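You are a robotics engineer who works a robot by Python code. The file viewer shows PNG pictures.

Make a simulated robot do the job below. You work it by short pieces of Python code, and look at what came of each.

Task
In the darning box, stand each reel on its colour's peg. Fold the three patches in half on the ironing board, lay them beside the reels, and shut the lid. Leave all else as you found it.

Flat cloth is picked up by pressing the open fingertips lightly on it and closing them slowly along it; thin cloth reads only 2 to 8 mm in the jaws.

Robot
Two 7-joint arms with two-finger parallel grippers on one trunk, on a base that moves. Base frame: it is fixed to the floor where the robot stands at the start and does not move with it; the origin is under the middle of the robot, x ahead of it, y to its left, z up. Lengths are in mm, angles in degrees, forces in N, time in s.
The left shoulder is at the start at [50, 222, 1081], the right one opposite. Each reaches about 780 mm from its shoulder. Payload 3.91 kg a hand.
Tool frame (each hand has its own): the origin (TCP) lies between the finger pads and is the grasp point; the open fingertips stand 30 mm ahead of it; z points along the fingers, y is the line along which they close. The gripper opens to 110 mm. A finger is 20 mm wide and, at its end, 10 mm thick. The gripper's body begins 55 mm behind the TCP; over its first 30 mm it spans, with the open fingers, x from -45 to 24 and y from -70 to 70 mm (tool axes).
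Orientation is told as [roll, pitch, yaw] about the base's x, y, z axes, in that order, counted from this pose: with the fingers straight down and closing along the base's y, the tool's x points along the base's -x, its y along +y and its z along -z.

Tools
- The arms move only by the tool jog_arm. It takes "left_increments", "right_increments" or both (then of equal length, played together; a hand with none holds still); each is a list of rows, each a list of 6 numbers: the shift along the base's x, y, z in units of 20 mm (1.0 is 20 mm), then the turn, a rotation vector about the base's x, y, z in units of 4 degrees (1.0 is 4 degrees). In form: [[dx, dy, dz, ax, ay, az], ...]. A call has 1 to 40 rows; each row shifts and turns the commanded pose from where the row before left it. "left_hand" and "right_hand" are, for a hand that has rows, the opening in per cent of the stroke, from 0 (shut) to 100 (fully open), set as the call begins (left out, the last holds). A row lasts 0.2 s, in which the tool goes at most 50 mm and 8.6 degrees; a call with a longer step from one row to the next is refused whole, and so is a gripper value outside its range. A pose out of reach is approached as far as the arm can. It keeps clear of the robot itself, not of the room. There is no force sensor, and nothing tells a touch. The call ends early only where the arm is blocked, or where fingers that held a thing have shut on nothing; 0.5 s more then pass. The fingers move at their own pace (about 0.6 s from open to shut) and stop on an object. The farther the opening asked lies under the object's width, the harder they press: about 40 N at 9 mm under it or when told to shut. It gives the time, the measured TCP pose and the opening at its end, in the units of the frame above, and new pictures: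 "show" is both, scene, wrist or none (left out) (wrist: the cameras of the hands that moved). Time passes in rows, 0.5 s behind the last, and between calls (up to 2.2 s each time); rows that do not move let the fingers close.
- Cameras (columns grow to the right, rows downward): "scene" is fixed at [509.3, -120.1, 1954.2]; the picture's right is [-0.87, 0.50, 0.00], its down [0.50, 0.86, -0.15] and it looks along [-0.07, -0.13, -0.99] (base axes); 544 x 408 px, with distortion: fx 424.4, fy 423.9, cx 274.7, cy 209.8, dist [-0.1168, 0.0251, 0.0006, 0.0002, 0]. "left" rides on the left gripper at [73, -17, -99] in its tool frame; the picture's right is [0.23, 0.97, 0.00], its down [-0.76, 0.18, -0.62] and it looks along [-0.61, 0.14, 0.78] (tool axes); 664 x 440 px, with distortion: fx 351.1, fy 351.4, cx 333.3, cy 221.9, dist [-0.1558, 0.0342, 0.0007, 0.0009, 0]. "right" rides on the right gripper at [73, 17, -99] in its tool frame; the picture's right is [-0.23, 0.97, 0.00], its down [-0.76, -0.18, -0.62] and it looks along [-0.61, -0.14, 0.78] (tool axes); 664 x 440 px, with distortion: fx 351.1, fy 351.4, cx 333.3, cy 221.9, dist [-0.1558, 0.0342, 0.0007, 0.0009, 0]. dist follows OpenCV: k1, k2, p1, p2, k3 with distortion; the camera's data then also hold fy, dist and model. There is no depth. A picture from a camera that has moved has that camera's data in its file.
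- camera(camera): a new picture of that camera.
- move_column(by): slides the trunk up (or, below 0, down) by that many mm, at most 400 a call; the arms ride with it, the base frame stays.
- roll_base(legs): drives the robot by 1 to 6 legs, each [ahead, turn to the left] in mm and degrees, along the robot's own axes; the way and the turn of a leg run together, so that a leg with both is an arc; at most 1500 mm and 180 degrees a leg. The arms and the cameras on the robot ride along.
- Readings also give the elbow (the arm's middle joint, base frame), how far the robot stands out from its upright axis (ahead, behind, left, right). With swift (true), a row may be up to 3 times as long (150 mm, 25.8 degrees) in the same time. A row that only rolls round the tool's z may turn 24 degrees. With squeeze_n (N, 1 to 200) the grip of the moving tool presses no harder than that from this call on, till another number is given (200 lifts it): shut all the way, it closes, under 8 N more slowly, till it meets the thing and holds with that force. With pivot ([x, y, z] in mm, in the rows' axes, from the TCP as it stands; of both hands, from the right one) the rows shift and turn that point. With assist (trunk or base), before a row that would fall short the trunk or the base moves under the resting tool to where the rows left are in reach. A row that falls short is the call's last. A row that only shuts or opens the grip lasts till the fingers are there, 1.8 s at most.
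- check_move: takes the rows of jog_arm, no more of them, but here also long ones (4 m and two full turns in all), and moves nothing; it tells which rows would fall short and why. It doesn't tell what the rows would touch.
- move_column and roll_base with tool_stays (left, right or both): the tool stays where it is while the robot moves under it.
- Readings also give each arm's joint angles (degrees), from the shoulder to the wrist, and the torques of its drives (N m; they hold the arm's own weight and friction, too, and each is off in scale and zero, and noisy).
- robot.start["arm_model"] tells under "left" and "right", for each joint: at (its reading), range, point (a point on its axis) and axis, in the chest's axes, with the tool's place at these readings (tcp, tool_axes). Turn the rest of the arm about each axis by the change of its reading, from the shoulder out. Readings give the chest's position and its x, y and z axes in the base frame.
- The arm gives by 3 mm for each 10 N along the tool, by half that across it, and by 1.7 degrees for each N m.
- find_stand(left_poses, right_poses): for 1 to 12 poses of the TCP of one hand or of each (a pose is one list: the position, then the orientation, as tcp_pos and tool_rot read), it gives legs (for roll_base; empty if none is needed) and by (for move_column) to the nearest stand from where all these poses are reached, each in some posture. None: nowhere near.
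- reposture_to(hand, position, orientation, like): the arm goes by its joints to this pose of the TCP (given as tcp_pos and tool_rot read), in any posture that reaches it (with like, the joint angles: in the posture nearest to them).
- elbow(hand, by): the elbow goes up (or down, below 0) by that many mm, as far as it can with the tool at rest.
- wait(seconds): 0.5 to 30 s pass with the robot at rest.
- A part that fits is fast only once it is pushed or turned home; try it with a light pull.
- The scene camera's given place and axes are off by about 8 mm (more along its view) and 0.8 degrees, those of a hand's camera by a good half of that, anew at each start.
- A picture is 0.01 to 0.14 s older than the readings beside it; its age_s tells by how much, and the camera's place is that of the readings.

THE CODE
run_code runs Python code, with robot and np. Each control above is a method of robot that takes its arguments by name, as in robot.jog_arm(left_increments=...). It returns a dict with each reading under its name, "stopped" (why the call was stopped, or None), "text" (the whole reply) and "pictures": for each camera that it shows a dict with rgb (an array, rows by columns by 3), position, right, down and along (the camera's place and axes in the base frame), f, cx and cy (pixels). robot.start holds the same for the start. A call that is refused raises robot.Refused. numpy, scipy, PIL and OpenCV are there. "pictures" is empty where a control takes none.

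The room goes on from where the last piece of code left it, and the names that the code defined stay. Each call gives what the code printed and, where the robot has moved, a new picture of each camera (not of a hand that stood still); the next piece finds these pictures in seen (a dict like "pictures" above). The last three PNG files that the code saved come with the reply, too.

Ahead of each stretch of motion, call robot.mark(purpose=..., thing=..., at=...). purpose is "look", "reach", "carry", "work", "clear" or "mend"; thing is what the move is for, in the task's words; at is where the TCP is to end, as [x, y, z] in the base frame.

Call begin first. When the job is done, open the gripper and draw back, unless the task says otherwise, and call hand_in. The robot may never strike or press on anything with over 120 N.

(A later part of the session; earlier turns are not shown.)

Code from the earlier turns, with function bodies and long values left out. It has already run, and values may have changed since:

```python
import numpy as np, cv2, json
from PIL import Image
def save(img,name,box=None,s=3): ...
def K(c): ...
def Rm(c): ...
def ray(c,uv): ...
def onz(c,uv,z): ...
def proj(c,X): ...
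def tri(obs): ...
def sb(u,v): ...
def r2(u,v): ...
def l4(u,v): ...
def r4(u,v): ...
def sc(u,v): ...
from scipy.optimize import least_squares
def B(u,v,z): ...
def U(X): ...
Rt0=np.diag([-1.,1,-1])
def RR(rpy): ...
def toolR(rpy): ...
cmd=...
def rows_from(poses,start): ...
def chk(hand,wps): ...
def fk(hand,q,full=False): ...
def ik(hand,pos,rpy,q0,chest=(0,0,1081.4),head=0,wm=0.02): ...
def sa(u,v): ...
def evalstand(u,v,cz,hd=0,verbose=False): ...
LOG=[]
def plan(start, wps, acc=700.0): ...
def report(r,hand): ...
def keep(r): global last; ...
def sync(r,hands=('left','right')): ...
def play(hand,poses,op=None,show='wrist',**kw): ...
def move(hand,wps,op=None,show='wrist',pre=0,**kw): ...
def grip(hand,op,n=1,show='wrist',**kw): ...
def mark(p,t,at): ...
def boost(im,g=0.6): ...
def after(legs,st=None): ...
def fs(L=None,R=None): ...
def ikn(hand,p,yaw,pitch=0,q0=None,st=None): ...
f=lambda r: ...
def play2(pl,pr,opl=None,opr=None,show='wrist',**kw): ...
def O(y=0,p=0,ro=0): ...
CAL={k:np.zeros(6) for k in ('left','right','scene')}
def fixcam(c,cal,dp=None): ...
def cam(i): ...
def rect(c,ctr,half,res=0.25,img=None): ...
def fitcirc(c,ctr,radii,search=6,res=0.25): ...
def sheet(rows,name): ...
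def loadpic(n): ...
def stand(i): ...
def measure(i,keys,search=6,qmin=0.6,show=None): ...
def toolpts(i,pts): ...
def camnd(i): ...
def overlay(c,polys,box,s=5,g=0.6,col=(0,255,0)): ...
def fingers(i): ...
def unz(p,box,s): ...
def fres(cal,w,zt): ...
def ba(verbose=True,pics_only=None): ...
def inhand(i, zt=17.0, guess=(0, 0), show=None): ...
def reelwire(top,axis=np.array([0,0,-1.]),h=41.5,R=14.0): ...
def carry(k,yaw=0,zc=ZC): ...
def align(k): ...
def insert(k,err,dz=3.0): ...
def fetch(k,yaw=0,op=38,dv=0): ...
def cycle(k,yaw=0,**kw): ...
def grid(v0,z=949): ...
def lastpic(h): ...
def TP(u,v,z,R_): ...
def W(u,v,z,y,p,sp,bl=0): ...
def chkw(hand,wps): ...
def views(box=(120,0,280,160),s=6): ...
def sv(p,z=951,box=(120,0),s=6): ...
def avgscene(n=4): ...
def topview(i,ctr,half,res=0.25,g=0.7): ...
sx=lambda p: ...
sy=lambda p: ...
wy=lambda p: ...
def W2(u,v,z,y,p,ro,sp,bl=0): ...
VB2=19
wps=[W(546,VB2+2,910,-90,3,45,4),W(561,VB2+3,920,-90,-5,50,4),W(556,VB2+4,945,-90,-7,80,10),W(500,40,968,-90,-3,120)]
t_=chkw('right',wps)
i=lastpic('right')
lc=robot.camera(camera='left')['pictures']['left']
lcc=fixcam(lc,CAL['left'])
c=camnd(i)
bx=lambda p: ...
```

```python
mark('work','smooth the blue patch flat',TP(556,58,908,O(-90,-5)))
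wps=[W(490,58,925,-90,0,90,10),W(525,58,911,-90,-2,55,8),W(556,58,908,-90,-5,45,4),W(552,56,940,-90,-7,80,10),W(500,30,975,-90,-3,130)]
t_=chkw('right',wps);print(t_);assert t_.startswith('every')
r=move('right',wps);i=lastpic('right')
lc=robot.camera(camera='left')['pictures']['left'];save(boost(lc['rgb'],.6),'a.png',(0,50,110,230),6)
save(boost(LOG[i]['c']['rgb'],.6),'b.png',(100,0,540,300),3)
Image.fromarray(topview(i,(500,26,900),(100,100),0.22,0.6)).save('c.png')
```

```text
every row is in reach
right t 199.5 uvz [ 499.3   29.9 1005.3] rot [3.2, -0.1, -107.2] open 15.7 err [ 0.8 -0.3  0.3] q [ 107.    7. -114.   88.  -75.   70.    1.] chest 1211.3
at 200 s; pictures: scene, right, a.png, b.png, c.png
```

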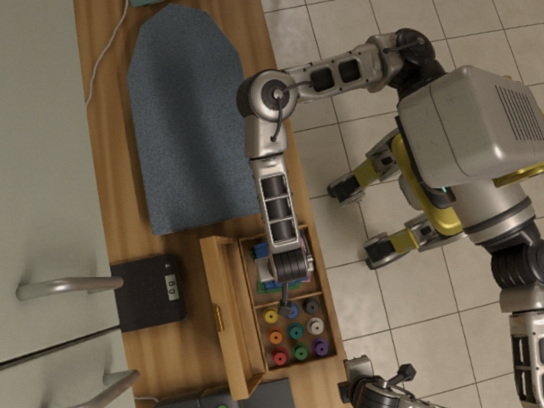

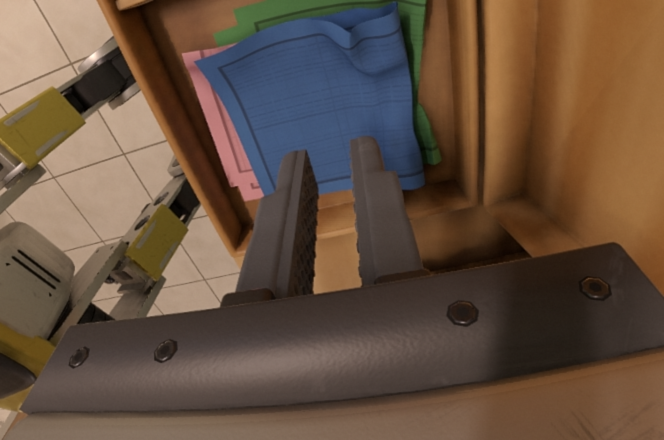

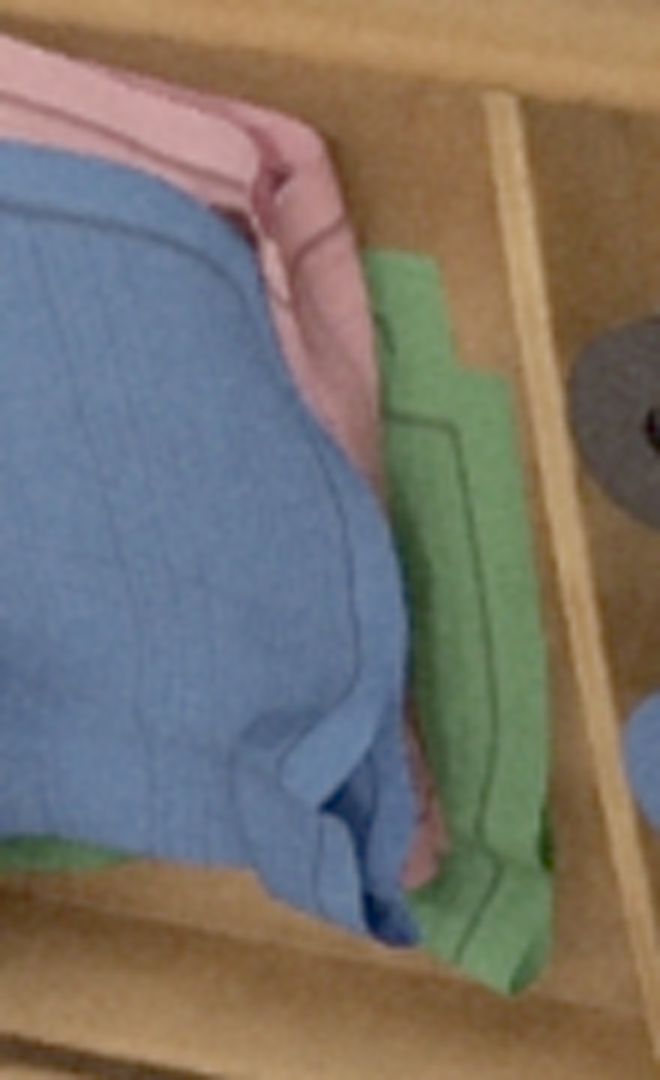

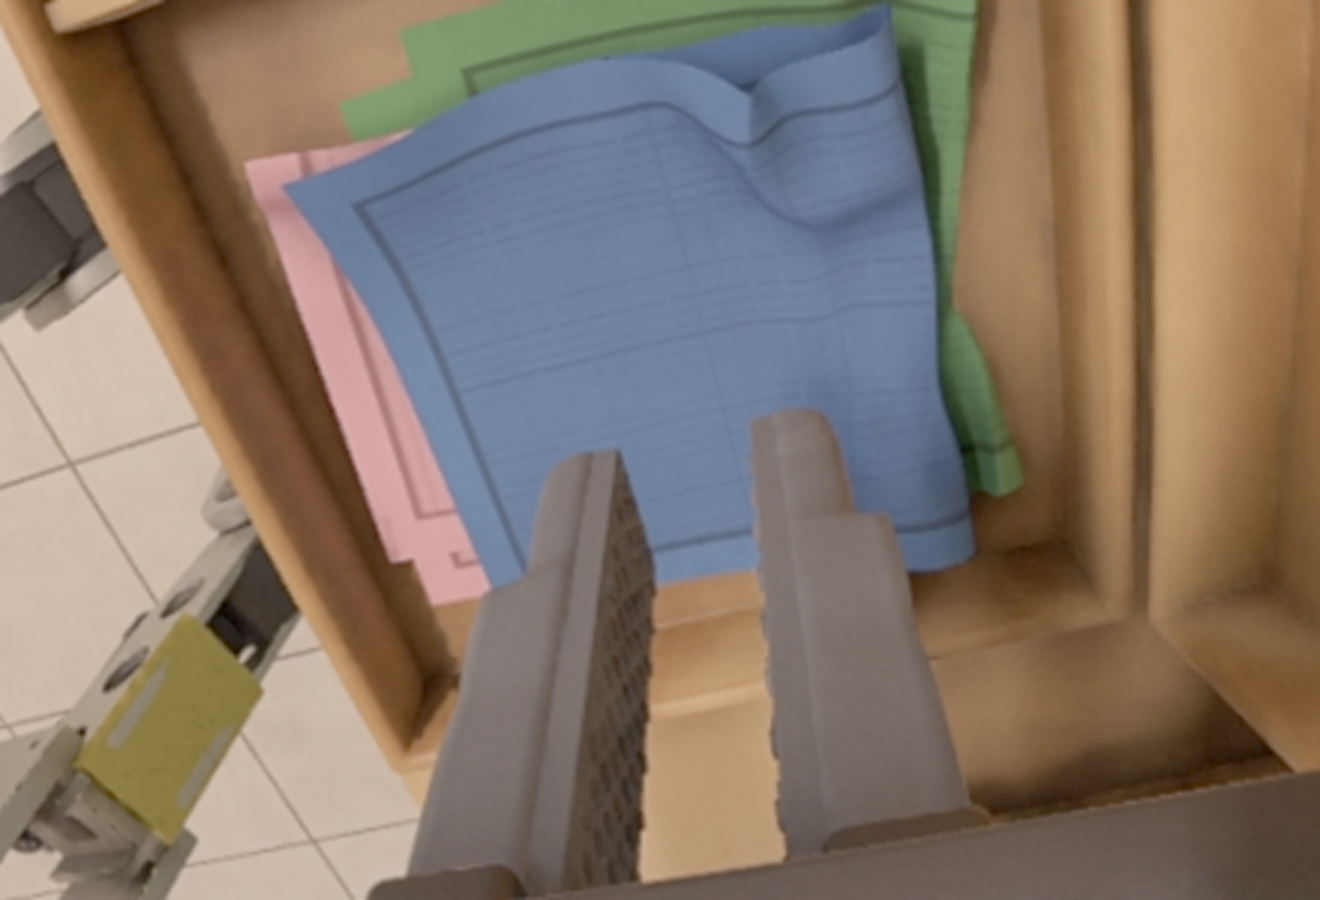

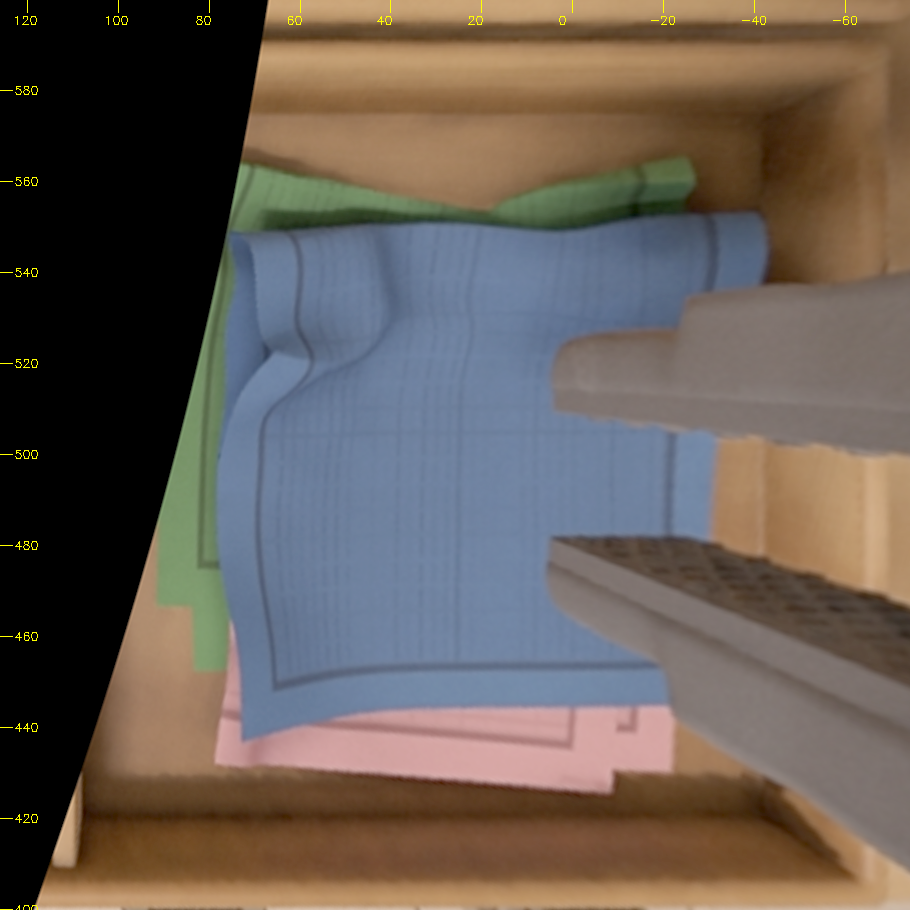

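```python
pr=plan(cmd['right'],[(B(485,-20,1040),O(-90),200,25),(B(450,-270,1070),O(-90),230)])
pl=plan(cmd['left'],[W(440,275,1100,0,-5,170,40),W(570,140,1150,0,-15,190,30),W(618,106,1138,0,-15,110)])
t_=robot.check_move(left_increments=rows_from(pl,cmd['left']))['text'];print(t_,len(pl),len(pr));assert t_.startswith('every')
t_=robot.check_move(right_increments=rows_from(pr,cmd['right']))['text'];print(t_);assert t_.startswith('every')
mark('reach','lid of the darning box',pl[-1][0])
r=play2(pl,pr,opl=72,opr=60);iL1=lastpic('left')
save(boost(LOG[iL1]['c']['rgb'],.7),'a.png',(130,0,560,330),3)
save(boost(avgscene(),.7),'b.png',(180,215,360,408),5)
```

```text
every row is in reach 12 9
every row is in reach
left t 203.0 uvz [ 610.2  106.9 1165.3] rot [-0.3, -15.0, -17.2] open 72.4 err [ 0.2  0.9 -1.7] q [ 113.   16. -102.   68.  -76.   82. -144.] chest 1212.1  
right t 203.0 uvz [ 450.7 -269.9 1070.2] rot [0.3, 0.0, -107.2] open 59.5 err [ 0.7 -0.1  0.2] q [ 127.   71. -120.  133.  -78.   86.  -16.] chest 1212.1
at 203 s; pictures: scene, right, left, a.png, b.png
```

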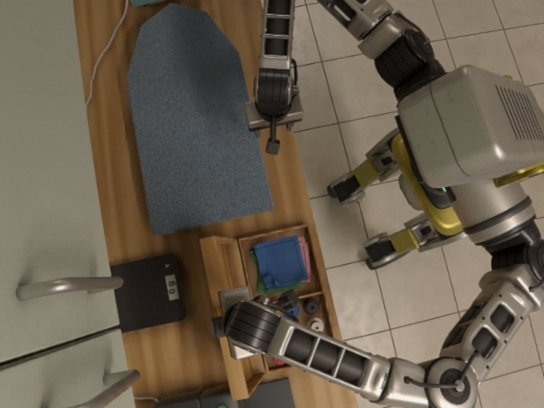

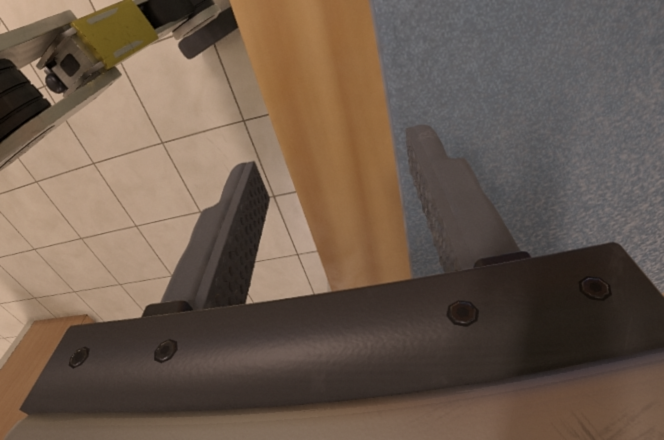

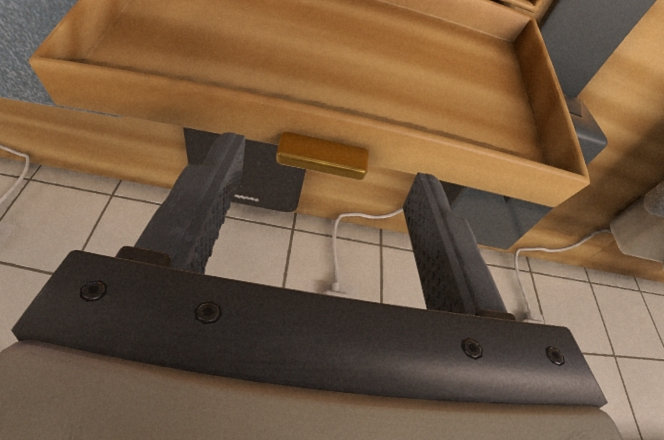

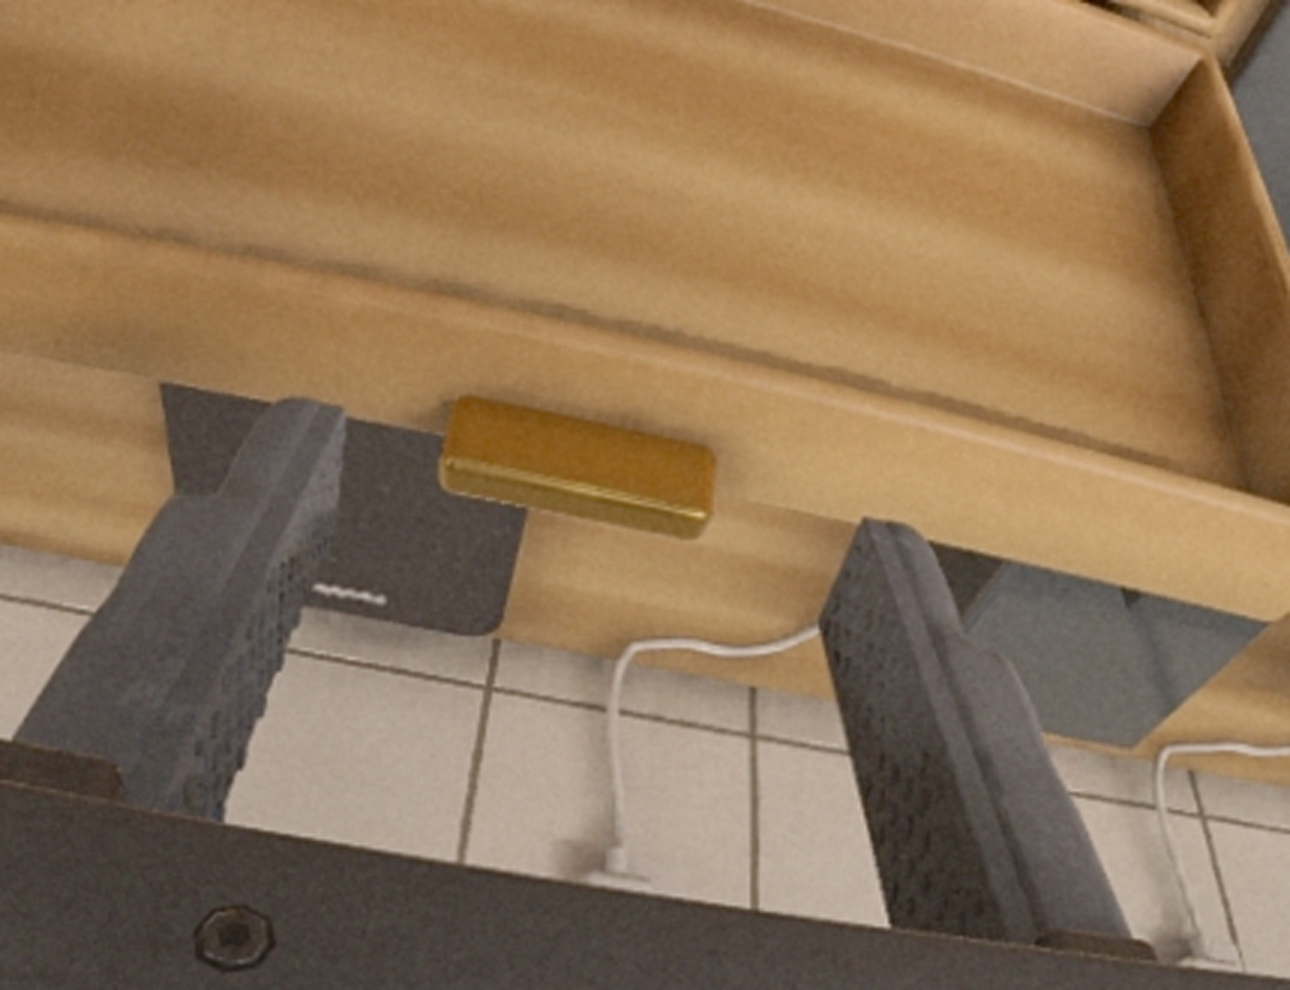

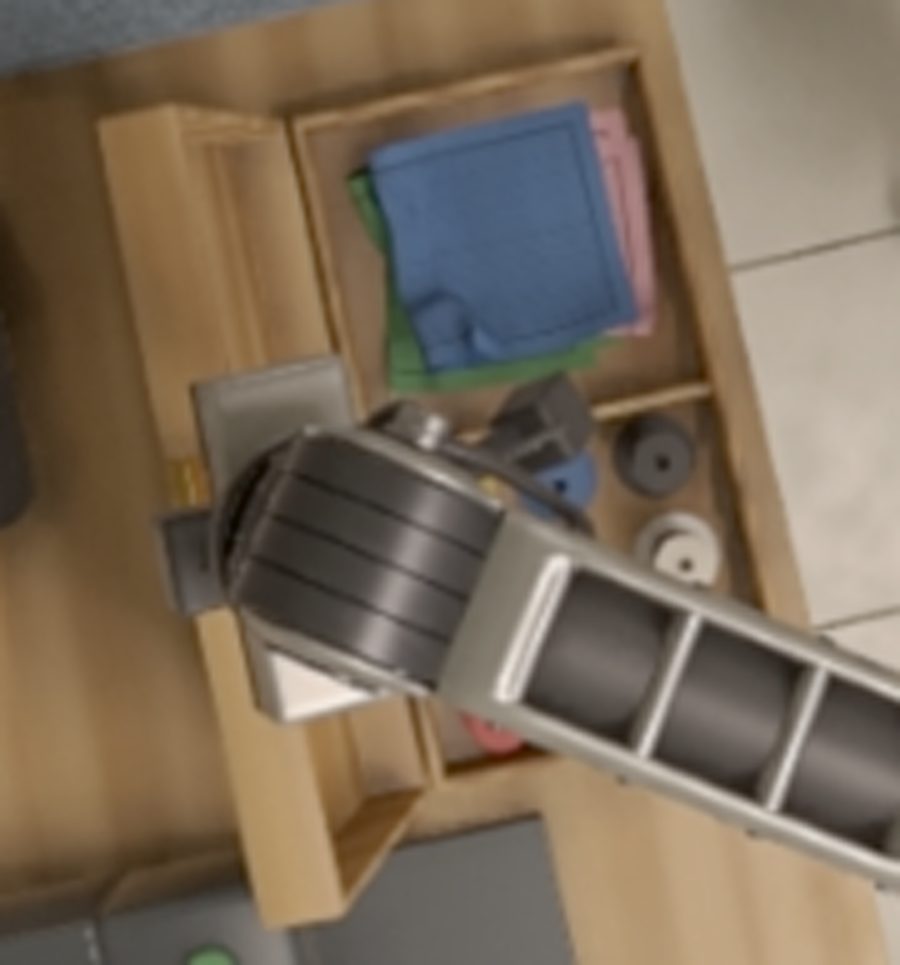

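```python
c=camnd(iL1);t3=lambda p:unz(p,(130,0),3)
for n,a,b in (('rimL',(589,180),sb(412,1128)),('topL',(553,207),sb(320,1140)),('rimR',(29,62),sb(205,158)),('topR',(56,106),sb(120,180))):
    X,e=tri([(c,a),(cam(0),b)]);print(n,U(X),np.round(e,1))
for n,p,vv in (('hingeL',(533,18),269),):
    o,d=ray(c,p);o=U(o);d=U(d);print(n,o+d*(vv-o[1])/d[1])
def lidpt(x,a,d,v):
    uh,zh,th=x[:3];t=np.radians(th);return B(uh-a*np.cos(t)+d*np.sin(t),v,zh+a*np.sin(t)+d*np.cos(t))
def lres(x):
    uh,zh,th,L,D,v0,v1,P_,d0,d1,tv0,tv1=x;r=[]
    for (a,d,v),p,s in (((L,0,v1),(589,180),sb(412,1128)),((L,D,v1),(553,207),sb(320,1140)),((L,0,v0),(29,62),sb(205,158)),((L,D,v0),(56,106),sb(120,180))):
        r+=[(proj(c,lidpt(x,a,d,v))-p)/1.0,(proj(cam(0),lidpt(x,a,d,v))-s)/0.6]
    r+=[(proj(c,lidpt(x,0,0,v1))-(534,17))/2]
    for (a,d,v),p in (((L,d0,tv0),(456,394)),((L,d0,tv1),(718,449)),((L+P_,d0,tv0),(440,455)),((L+P_,d0,tv1),(714,513)),((L+P_,d1,tv0),(440,490)),((L+P_,d1,tv1),(706,543))):
        r+=[(proj(c,lidpt(x,a,d,v))-t3(p))/1.0]
    r+=[(proj(cam(0),lidpt(x,L+P_,(d0+d1)/2,tv0))-sb(222,575))/1.0,(proj(cam(0),lidpt(x,L+P_,(d0+d1)/2,tv1))-sb(250,728))/1.0]
    r+=[[(uh-588)/1.5,(zh-916)/1.5,(uh-L-407.5)/1.5]]
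    return np.concatenate(r)
s=least_squares(lres,[588,916,101,180,31,-59,270,15,20,28,81,131]);LID=s.x;print(dict(zip('uh zh th L D v0 v1 P d0 d1 tv0 tv1'.split(),s.x.round(1))),np.sqrt(np.diag(np.linalg.inv(s.jac.T@s.jac))).round(1),np.abs(s.fun).max())
uh,zh,th,L,D,v0_,v1_,P_,d0,d1,tv0,tv1=LID
pl_=[np.array([lidpt(LID,*q) for q in ((0,0,v1_),(L,0,v1_),(L,0,v0_),(L,D,v0_),(L,D,v1_),(L,0,v1_))]),np.array([lidpt(LID,*q) for q in ((L,d0,tv0),(L,d0,tv1),(L+P_,d0,tv1),(L+P_,d0,tv0),(L+P_,d1,tv0),(L+P_,d1,tv1),(L+P_,d0,tv1))])]
Image.fromarray(overlay(c,pl_,(0,0,664,300),2,0.7)).save('a.png')
print(U(lidpt(LID,L+P_,(d0+d1)/2,(tv0+tv1)/2)))
```

```text
rimL [ 621.   269.7 1089.4] [0.2 0.2]
topL [ 651.8  267.4 1087.7] [0.5 0.5]
rimR [ 622.3  -57.2 1091.5] [0.6 0.6]
topR [ 652.9  -56.1 1087.8] [1.2 1.2]
hingeL [591.2 269.  917.3]
{'uh': np.float64(589.0), 'zh': np.float64(915.6), 'th': np.float64(100.2), 'L': np.float64(180.4), 'D': np.float64(32.6), 'v0': np.float64(-55.4), 'v1': np.float64(267.7), 'P': np.float64(15.2), 'd0': np.float64(18.9), 'd1': np.float64(28.1), 'tv0': np.float64(81.5), 'tv1': np.float64(131.4)} [0.9 1.2 0.4 1.1 0.6 0.6 0.7 0.6 0.7 1.1 0.3 0.4] 3.409242885111439
[ 646.6  106.5 1103.9]
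at 203 s; pictures: a.png
```

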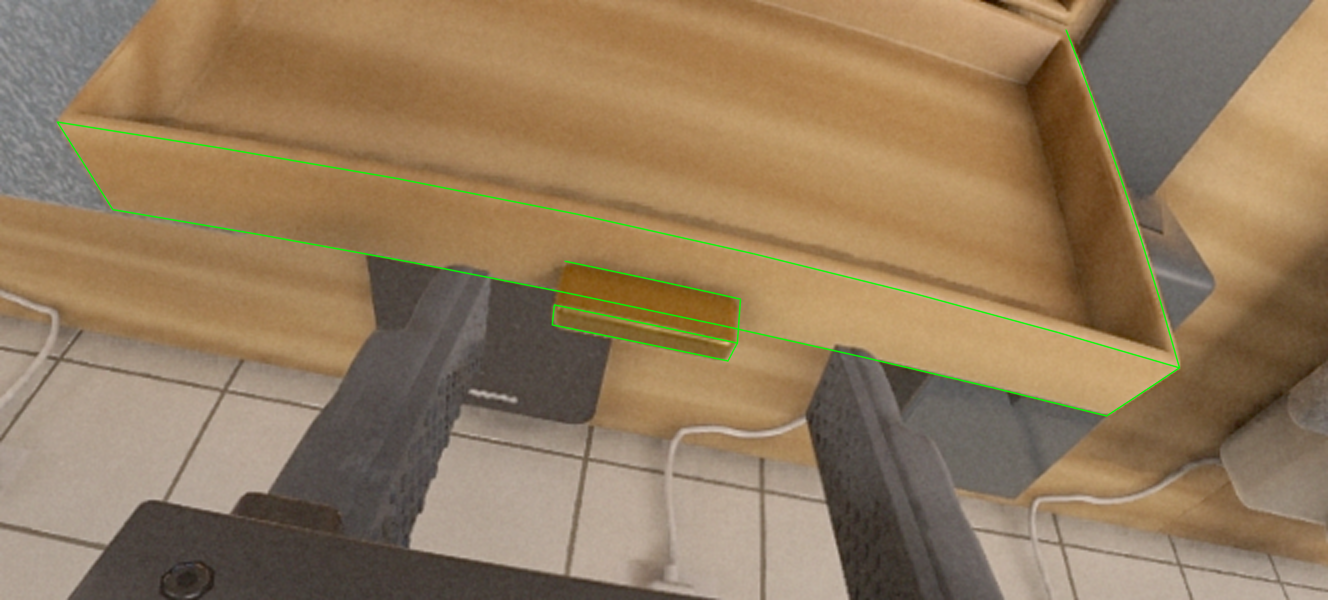

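```python
VT=(tv0+tv1)/2
def lidpose(t,p):
    x=np.array(LID);x[2]=t;R_=O(0,p);piv=lidpt(x,L+10,(d0+d1)/2,VT)
    return piv-(R_.as_matrix()@Rt0)@np.array([-5,0,26.]),R_
pit=lambda t:-5-33*(th-t)/th
g0=lidpose(th,pit(th));pre=(g0[0]+np.array(B(-6,0,22)),g0[1])
appr=plan(cmd['left'],[(pre[0],pre[1],90,10),(g0[0],g0[1],50)])
def arc(t0,t1,n):
    s=np.linspace(0,1,n+1)[1:];vel=np.minimum(1,np.minimum(s/0.15,(1.04-s)/0.3));cs=np.cumsum(vel)/vel.sum()
    return [lidpose(t0+(t1-t0)*x,pit(t0+(t1-t0)*x)) for x in cs]
A=arc(th,0.3,28)
print(robot.check_move(left_increments=rows_from(appr+A,cmd['left']))['text'],len(appr),U(A[-1][0]))
mark('reach','lid of the darning box',g0[0])
r=play('left',appr);i=lastpic('left')
Image.fromarray(overlay(camnd(i),pl_+fingers(i),(180,60,500,300),4,0.7)).save('a.png')
```

```text
left hand would fall short: row 29 (row 29: joint 4 at its end (1 is at the shoulder); short by 11.0 mm and 1.0 degrees; the last pose is in reach with the trunk moved by -250.0 mm; with assist the robot looks for a place from which the rows are in reach) 6 [378.8 106.5 957.5]
left t 204.6 uvz [ 639.   107.3 1123.3] rot [-0.2, -5.0, -17.3] open 72.4 err [ 0.8  0.6 -1. ] q [ 106.    4. -102.   44.  -73.   89. -156.] chest 1212.1
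at 205 s; pictures: scene, left, a.png
```

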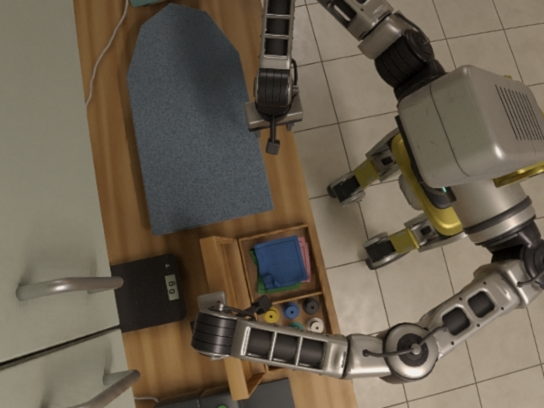

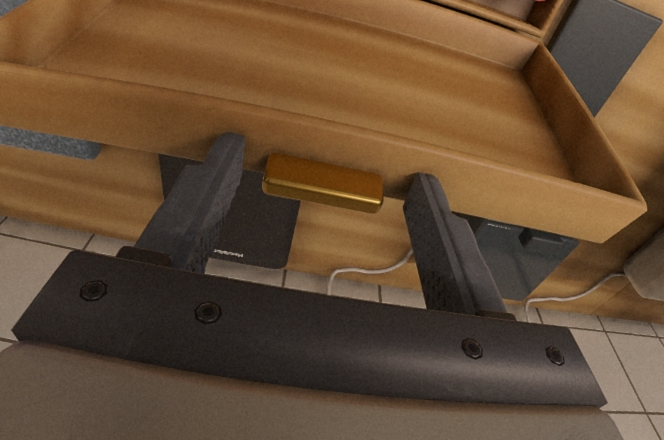

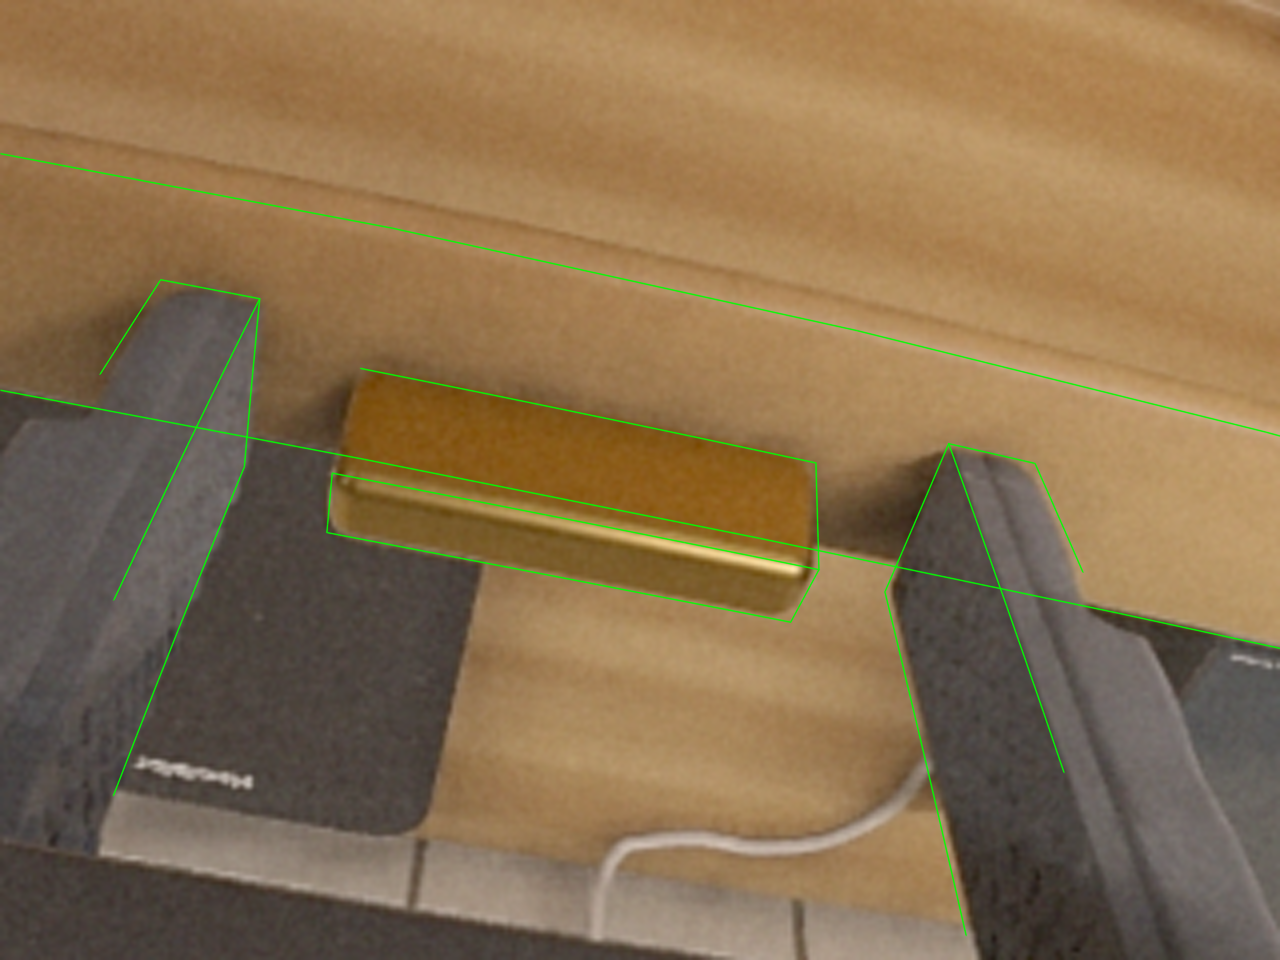

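```python
print(LID, th, VT)
print(cmd['left'])
for endp in (-10,-15,-20,-25,-30):
    pit=lambda t,e=endp:-5+(e+5)*(th-t)/th
    A=arc(th,0.3,28)
    r=robot.check_move(left_increments=rows_from(A,cmd['left']))
    print(endp, len(A), r['text'][:400])
```

```text
[589.  915.6 100.2 180.4  32.6 -55.4 267.7  15.2  18.9  28.1  81.5 131.4] 100.16959075525146 106.45311712663741
[array([ 641.2,  -88.2, 1124.3]), Rotation.from_matrix(array([[ 1. ,  0.3, -0.1],
                            [-0.3,  1. ,  0. ],
                            [ 0.1, -0. ,  1. ]]))]
-10 28 every row is in reach
-15 28 every row is in reach
-20 28 every row is in reach
-25 28 every row is in reach
-30 28 every row is in reach
at 205 s; pictures: scene
```

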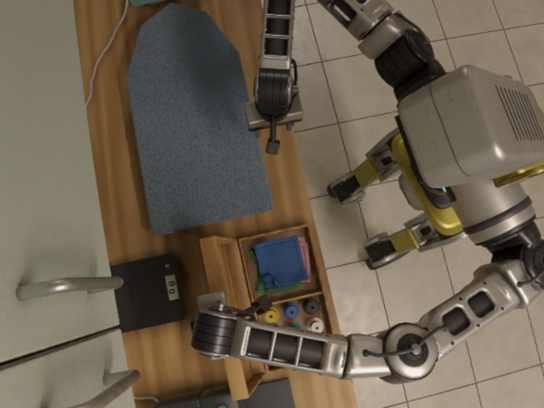

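```python
pit=lambda t:-5-17*(th-t)/th
A=arc(th,0.3,28)
print(robot.check_move(left_increments=rows_from(A,cmd['left']))['text'][:200])
mark('reach','lid of the darning box',cmd['left'][0])
r=grip('left',0,squeeze_n=15)
print(r['text'][:1200])
```

```text
every row is in reach
left t 206.9 uvz [ 639.2  106.4 1123.4] rot [-0.2, -5.1, -17.3] open 49.7 err [ 0.7 -0.3 -0.9] q [ 106.    4. -102.   44.  -73.   89. -156.] chest 1212.1  
t: 206.9
left_tcp_pos: [641.9, -88.5, 1123.4]
left_tool_rot: [-0.2, -5.1, -17.3]
left_opening: 49.7
left_joint angles: [105.5, 4.1, -102.2, 43.6, -73.3, 89.0, -156.3]
left_joint torques: [13.97, 0.0, 4.38, -3.68, -0.59, 0.17, -0.16]
left_elbow: [397.0, 92.0, 1288.0]
right_tcp_pos: [350.0, -391.9, 1070.2]
right_tool_rot: [0.3, 0.0, -107.2]
right_opening: 59.5
right_joint angles: [127.2, 70.7, -119.6, 133.2, -77.8, 86.4, -16.3]
right_joint torques: [7.97, -3.23, 4.16, -1.57, -0.02, -0.02, 0.01]
right_elbow: [174.0, -621.0, 1274.0]
left joints allow a turn about the tool's z of: [10.0, -340.0]
trunk travel left (down, up): [-454.0, 29.0]
robot x, y, heading: [49.9, -119.3, -2.7]
stands out: [630.0, 290.0, 290.0, 560.0]
chest position: [48.9, -117.4, 1212.1]
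chest axes: [[0.999, -0.0448, 0.0001], [0.0448, 0.999, 0.0003], [-0.0001, -0.0003, 1.0]]
at 207 s; pictures: scene, left
```

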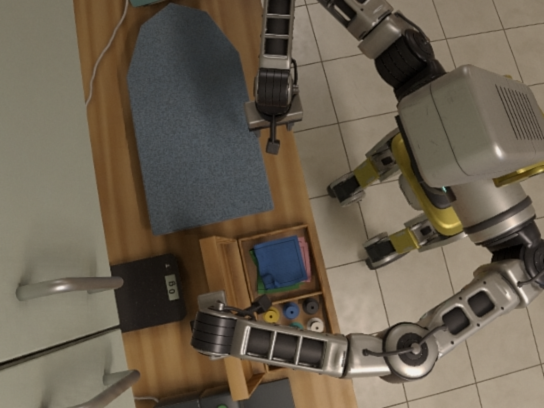

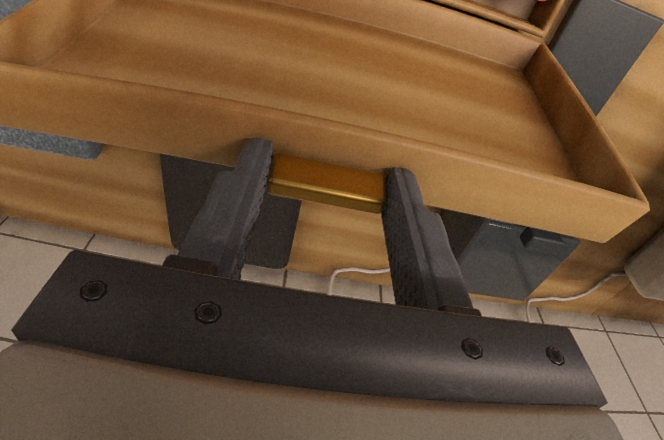

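```python
mark('work','lid of the darning box',A[-1][0])
r=play('left',A)
print(r['stopped'], r['left_joint torques'] if 'left_joint torques' in r else '')
```

```text
left t 212.8 uvz [384.4 105.8 962. ] rot [-0.1, -22.2, -17.2] open 50.0 err [-0.2 -0.6 -0.3] q [ 101.   41. -120.  137. -125.   67.  -90.] chest 1211.3  
None [7.47, -1.44, 4.38, -0.64, -0.14, 0.75, -0.18]
at 213 s; pictures: scene, left
```

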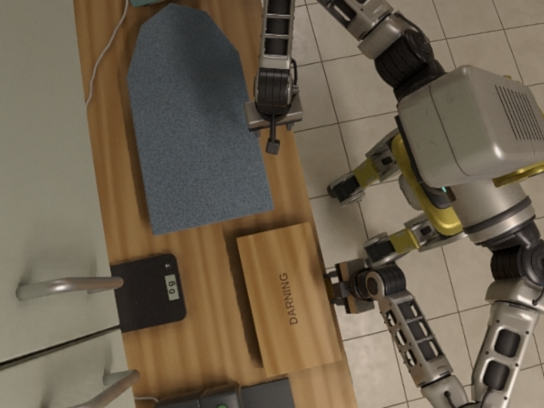

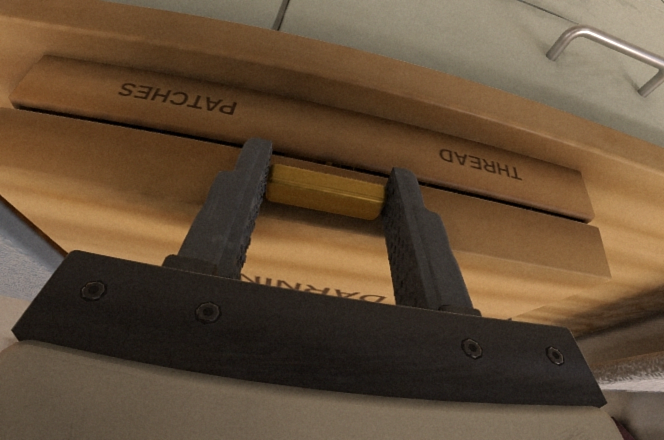

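```python
p=robot.camera(camera='left')['pictures']['left']
img_before=p['rgb'].copy()
save(img_before,'seam0.png',(0,40,664,260),2)
```

```text
at 213 s; pictures: seam0.png
```

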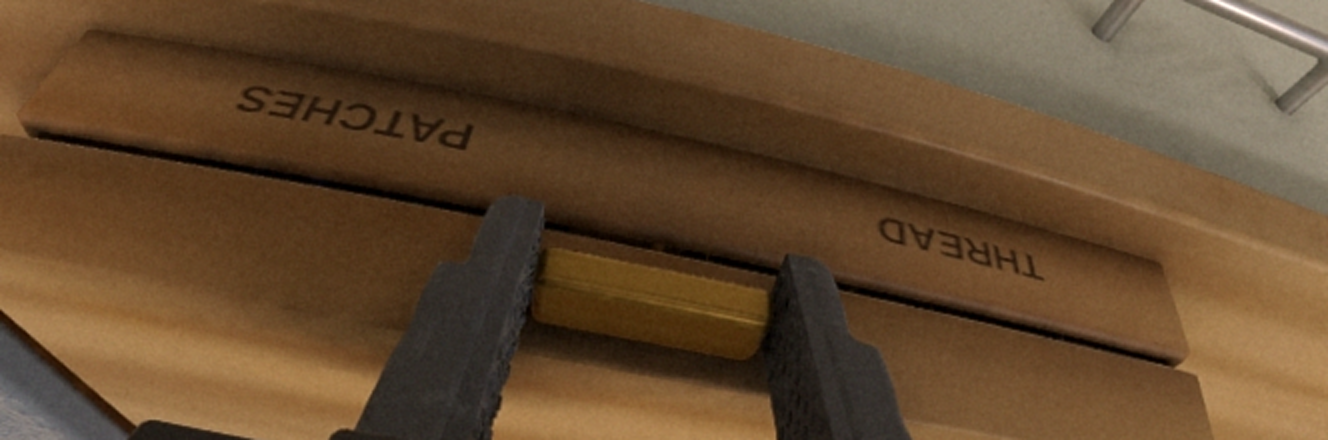

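```python
mark('clear','lid of the darning box',cmd['left'][0])
r=grip('left',72)
p=robot.camera(camera='left')['pictures']['left']
save(p['rgb'],'seam1.png',(0,40,664,260),2)
```

```text
left t 213.4 uvz [384.2 107.1 961.9] rot [-0.1, -22.2, -17.2] open 71.8 err [ 0.   0.7 -0.4] q [ 101.   42. -120.  137. -125.   67.  -90.] chest 1211.3
at 213 s; pictures: scene, left, seam1.png
```

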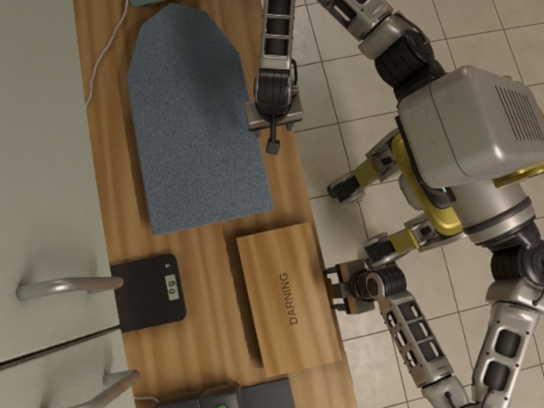

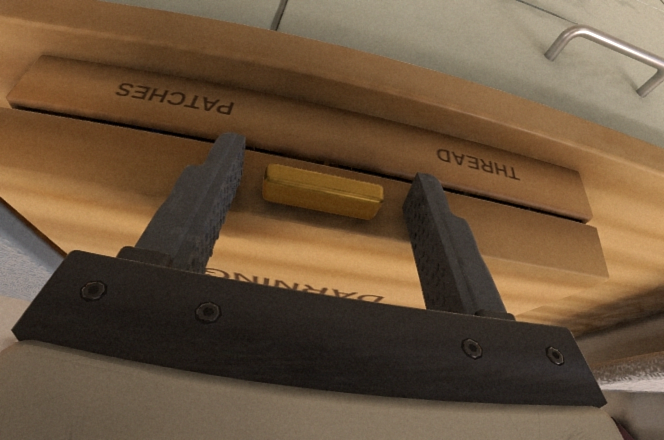

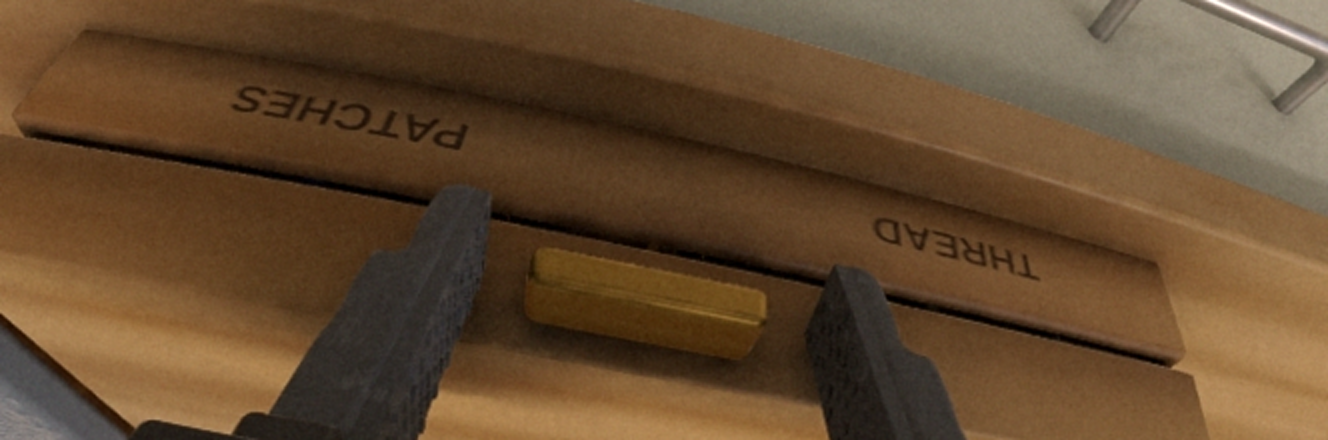

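```python
ims=[robot.camera(camera='left')['pictures']['left'] for _ in range(6)]
p=ims[-1];av=np.mean([i['rgb'].astype(float) for i in ims],0).astype(np.uint8)
save(boost(av),'seamL.png',(0,45,170,150),7)
save(boost(av),'seamR.png',(480,150,650,300),6)
save(boost(av),'seamM.png',(240,130,420,230),6)
```

```text
at 213 s; pictures: seamL.png, seamR.png, seamM.png
```

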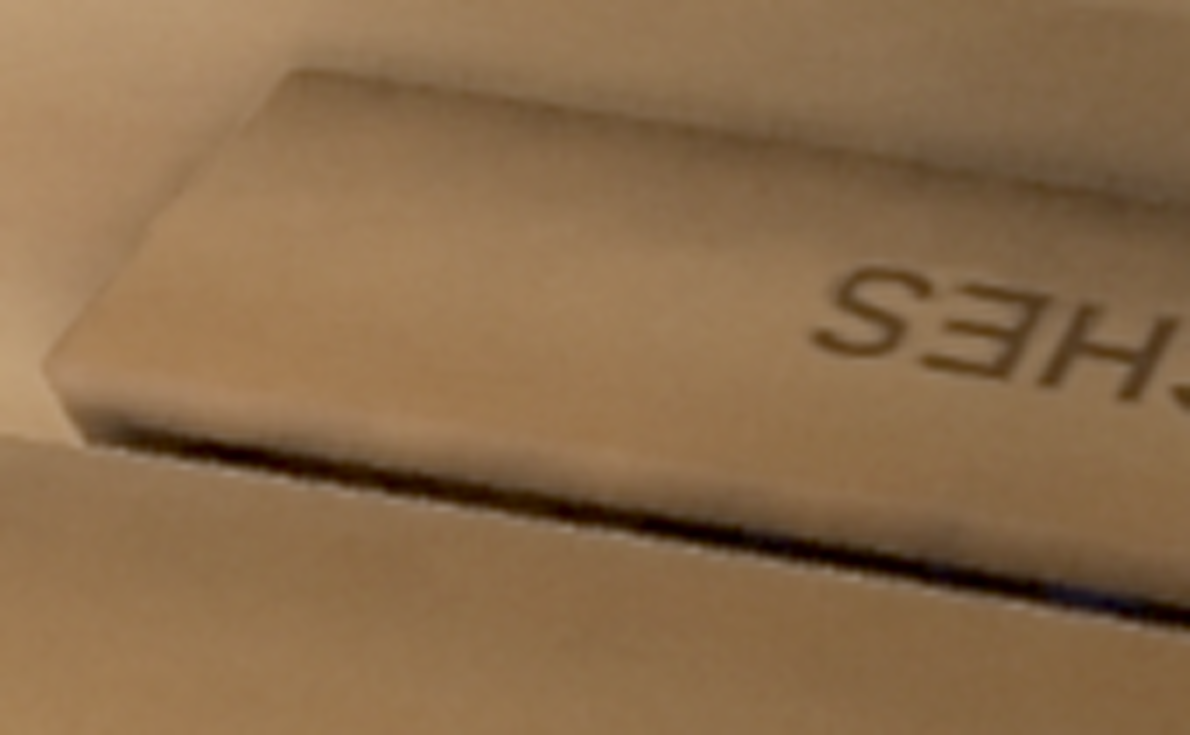

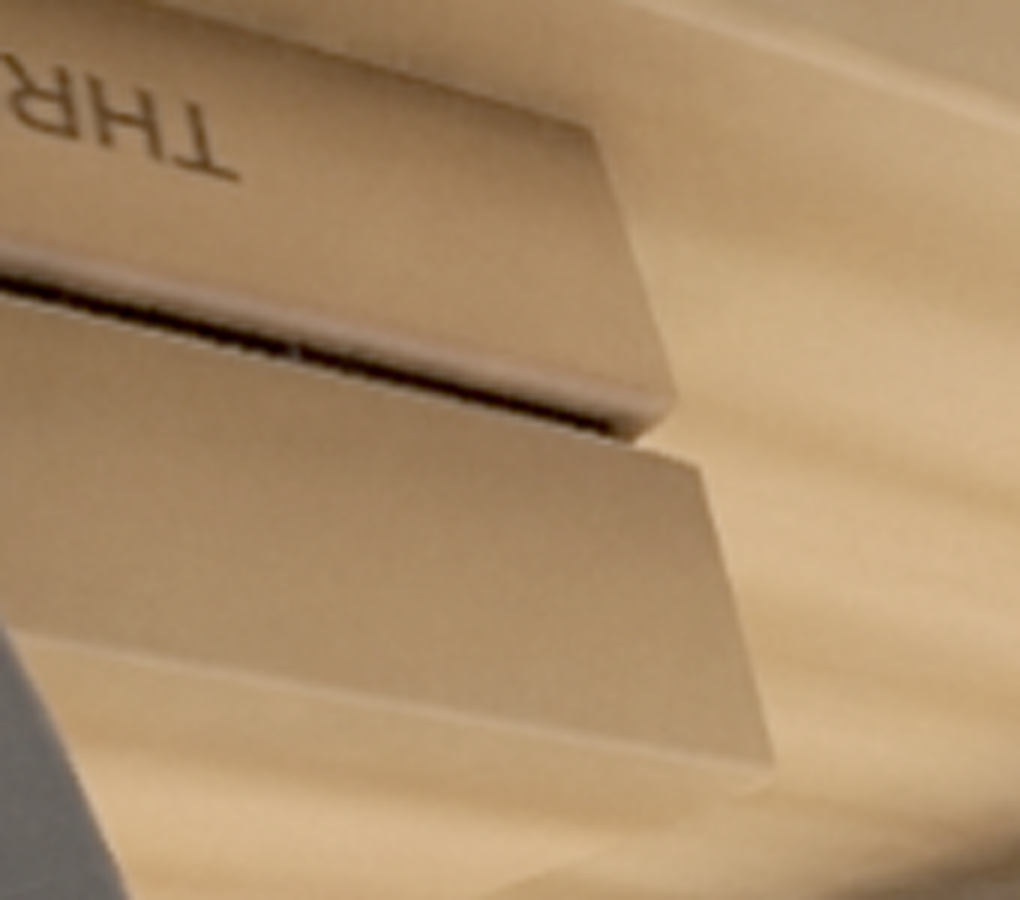

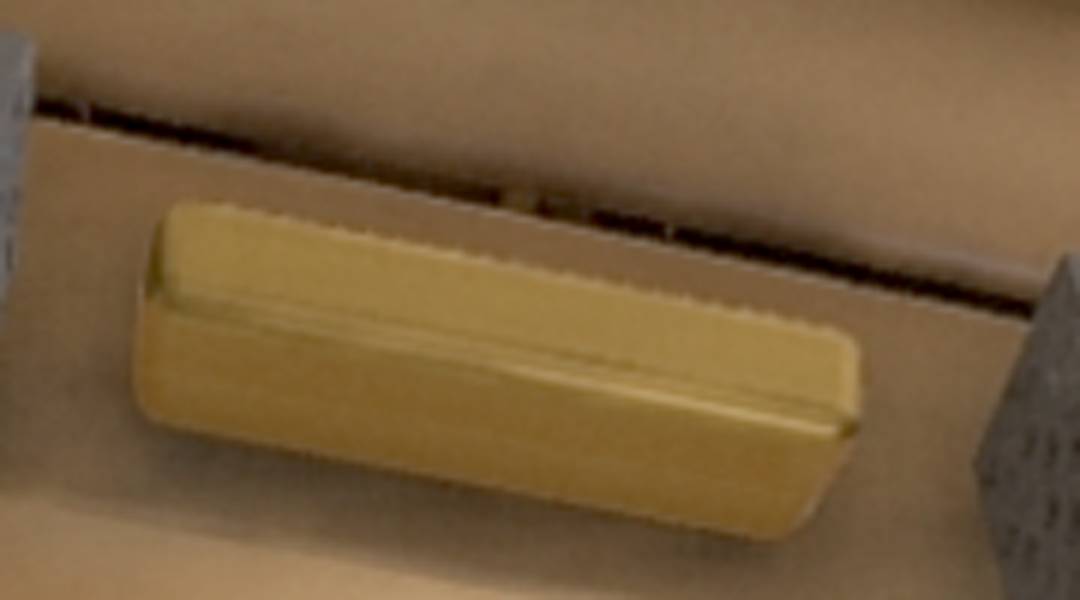

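```python
c=camnd(lastpic('left'))
print(U(c['position']))
def onu(c,uv,u):
    o,d=ray(c,uv);a=U(o);b=U(o+d)-a;return a+b*(u-a[0])/b[0]
def onv(c,uv,v):
    o,d=ray(c,uv);a=U(o);b=U(o+d)-a;return a+b*(v-a[1])/b[1]
R_=lambda x,y:(480+(x+.5)/6-.5,150+(y+.5)/6-.5)
L_=lambda x,y:(0+(x+.5)/7-.5,45+(y+.5)/7-.5)
M_=lambda x,y:(240+(x+.5)/6-.5,130+(y+.5)/6-.5)
for n,q in [('box bottom R',R_(592,130)),('box top R',R_(678,400)),('lid bottom R',R_(700,468)),('lid top R',R_(775,768)),('box bottom L',L_(292,70)),('box top L',L_(45,368)),('lid bottom Lish',L_(85,445)),('lid bottom M',M_(520,216))]:
    print(n,np.round(onu(c,q,408),1))
for n,q in [('catch front bottom',M_(520,258)),('catch front top',M_(500,358))]:
    print(n,np.round(onu(c,q,393),1))
print(np.round(onu(c,M_(470,488),408),1))
```

```text
[ 277.8   92.5 1024. ]
box bottom R [408.  268.  879.5]
box top R [408.  267.9 913.1]
lid bottom R [408.  268.2 920.7]
lid top R [408.  266.9 952. ]
box bottom L [408.  -55.2 880.7]
box top L [408.  -54.8 914.3]
lid bottom Lish [408.  -47.9 920.4]
lid bottom M [408.  107.2 920.2]
catch front bottom [393.  105.9 935.8]
catch front top [393.  105.4 944.3]
[408.  106.1 945.6]
at 213 s; pictures: none, as the robot has not moved
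```

```python
def enh(im):
    im=im.astype(float);lo,hi=np.percentile(im,1),np.percentile(im,99.5);return np.clip((im-lo)/(hi-lo)*255,0,255).astype(np.uint8)
save(enh(av[170:290,0:130]),'eL.png',None,8)
save(enh(av[240:340,490:640]),'eR.png',None,8)
ov=cv2.resize(boost(av),None,fx=2,fy=2,interpolation=cv2.INTER_CUBIC)
for tilt,col in ((0,(255,0,0)),(2.2,(0,255,0))):
    for v in (-55.2,267.3):
        us=np.linspace(408,587,30);P=proj(c,[B(u,v,952-(u-408)*np.tan(np.radians(tilt))) for u in us])
        for q in P: cv2.circle(ov,(int(q[0]*2+.5),int(q[1]*2+.5)),1,col,-1)
Image.fromarray(ov).save('ov.png')
```

```text
at 213 s; pictures: eL.png, eR.png, ov.png
```

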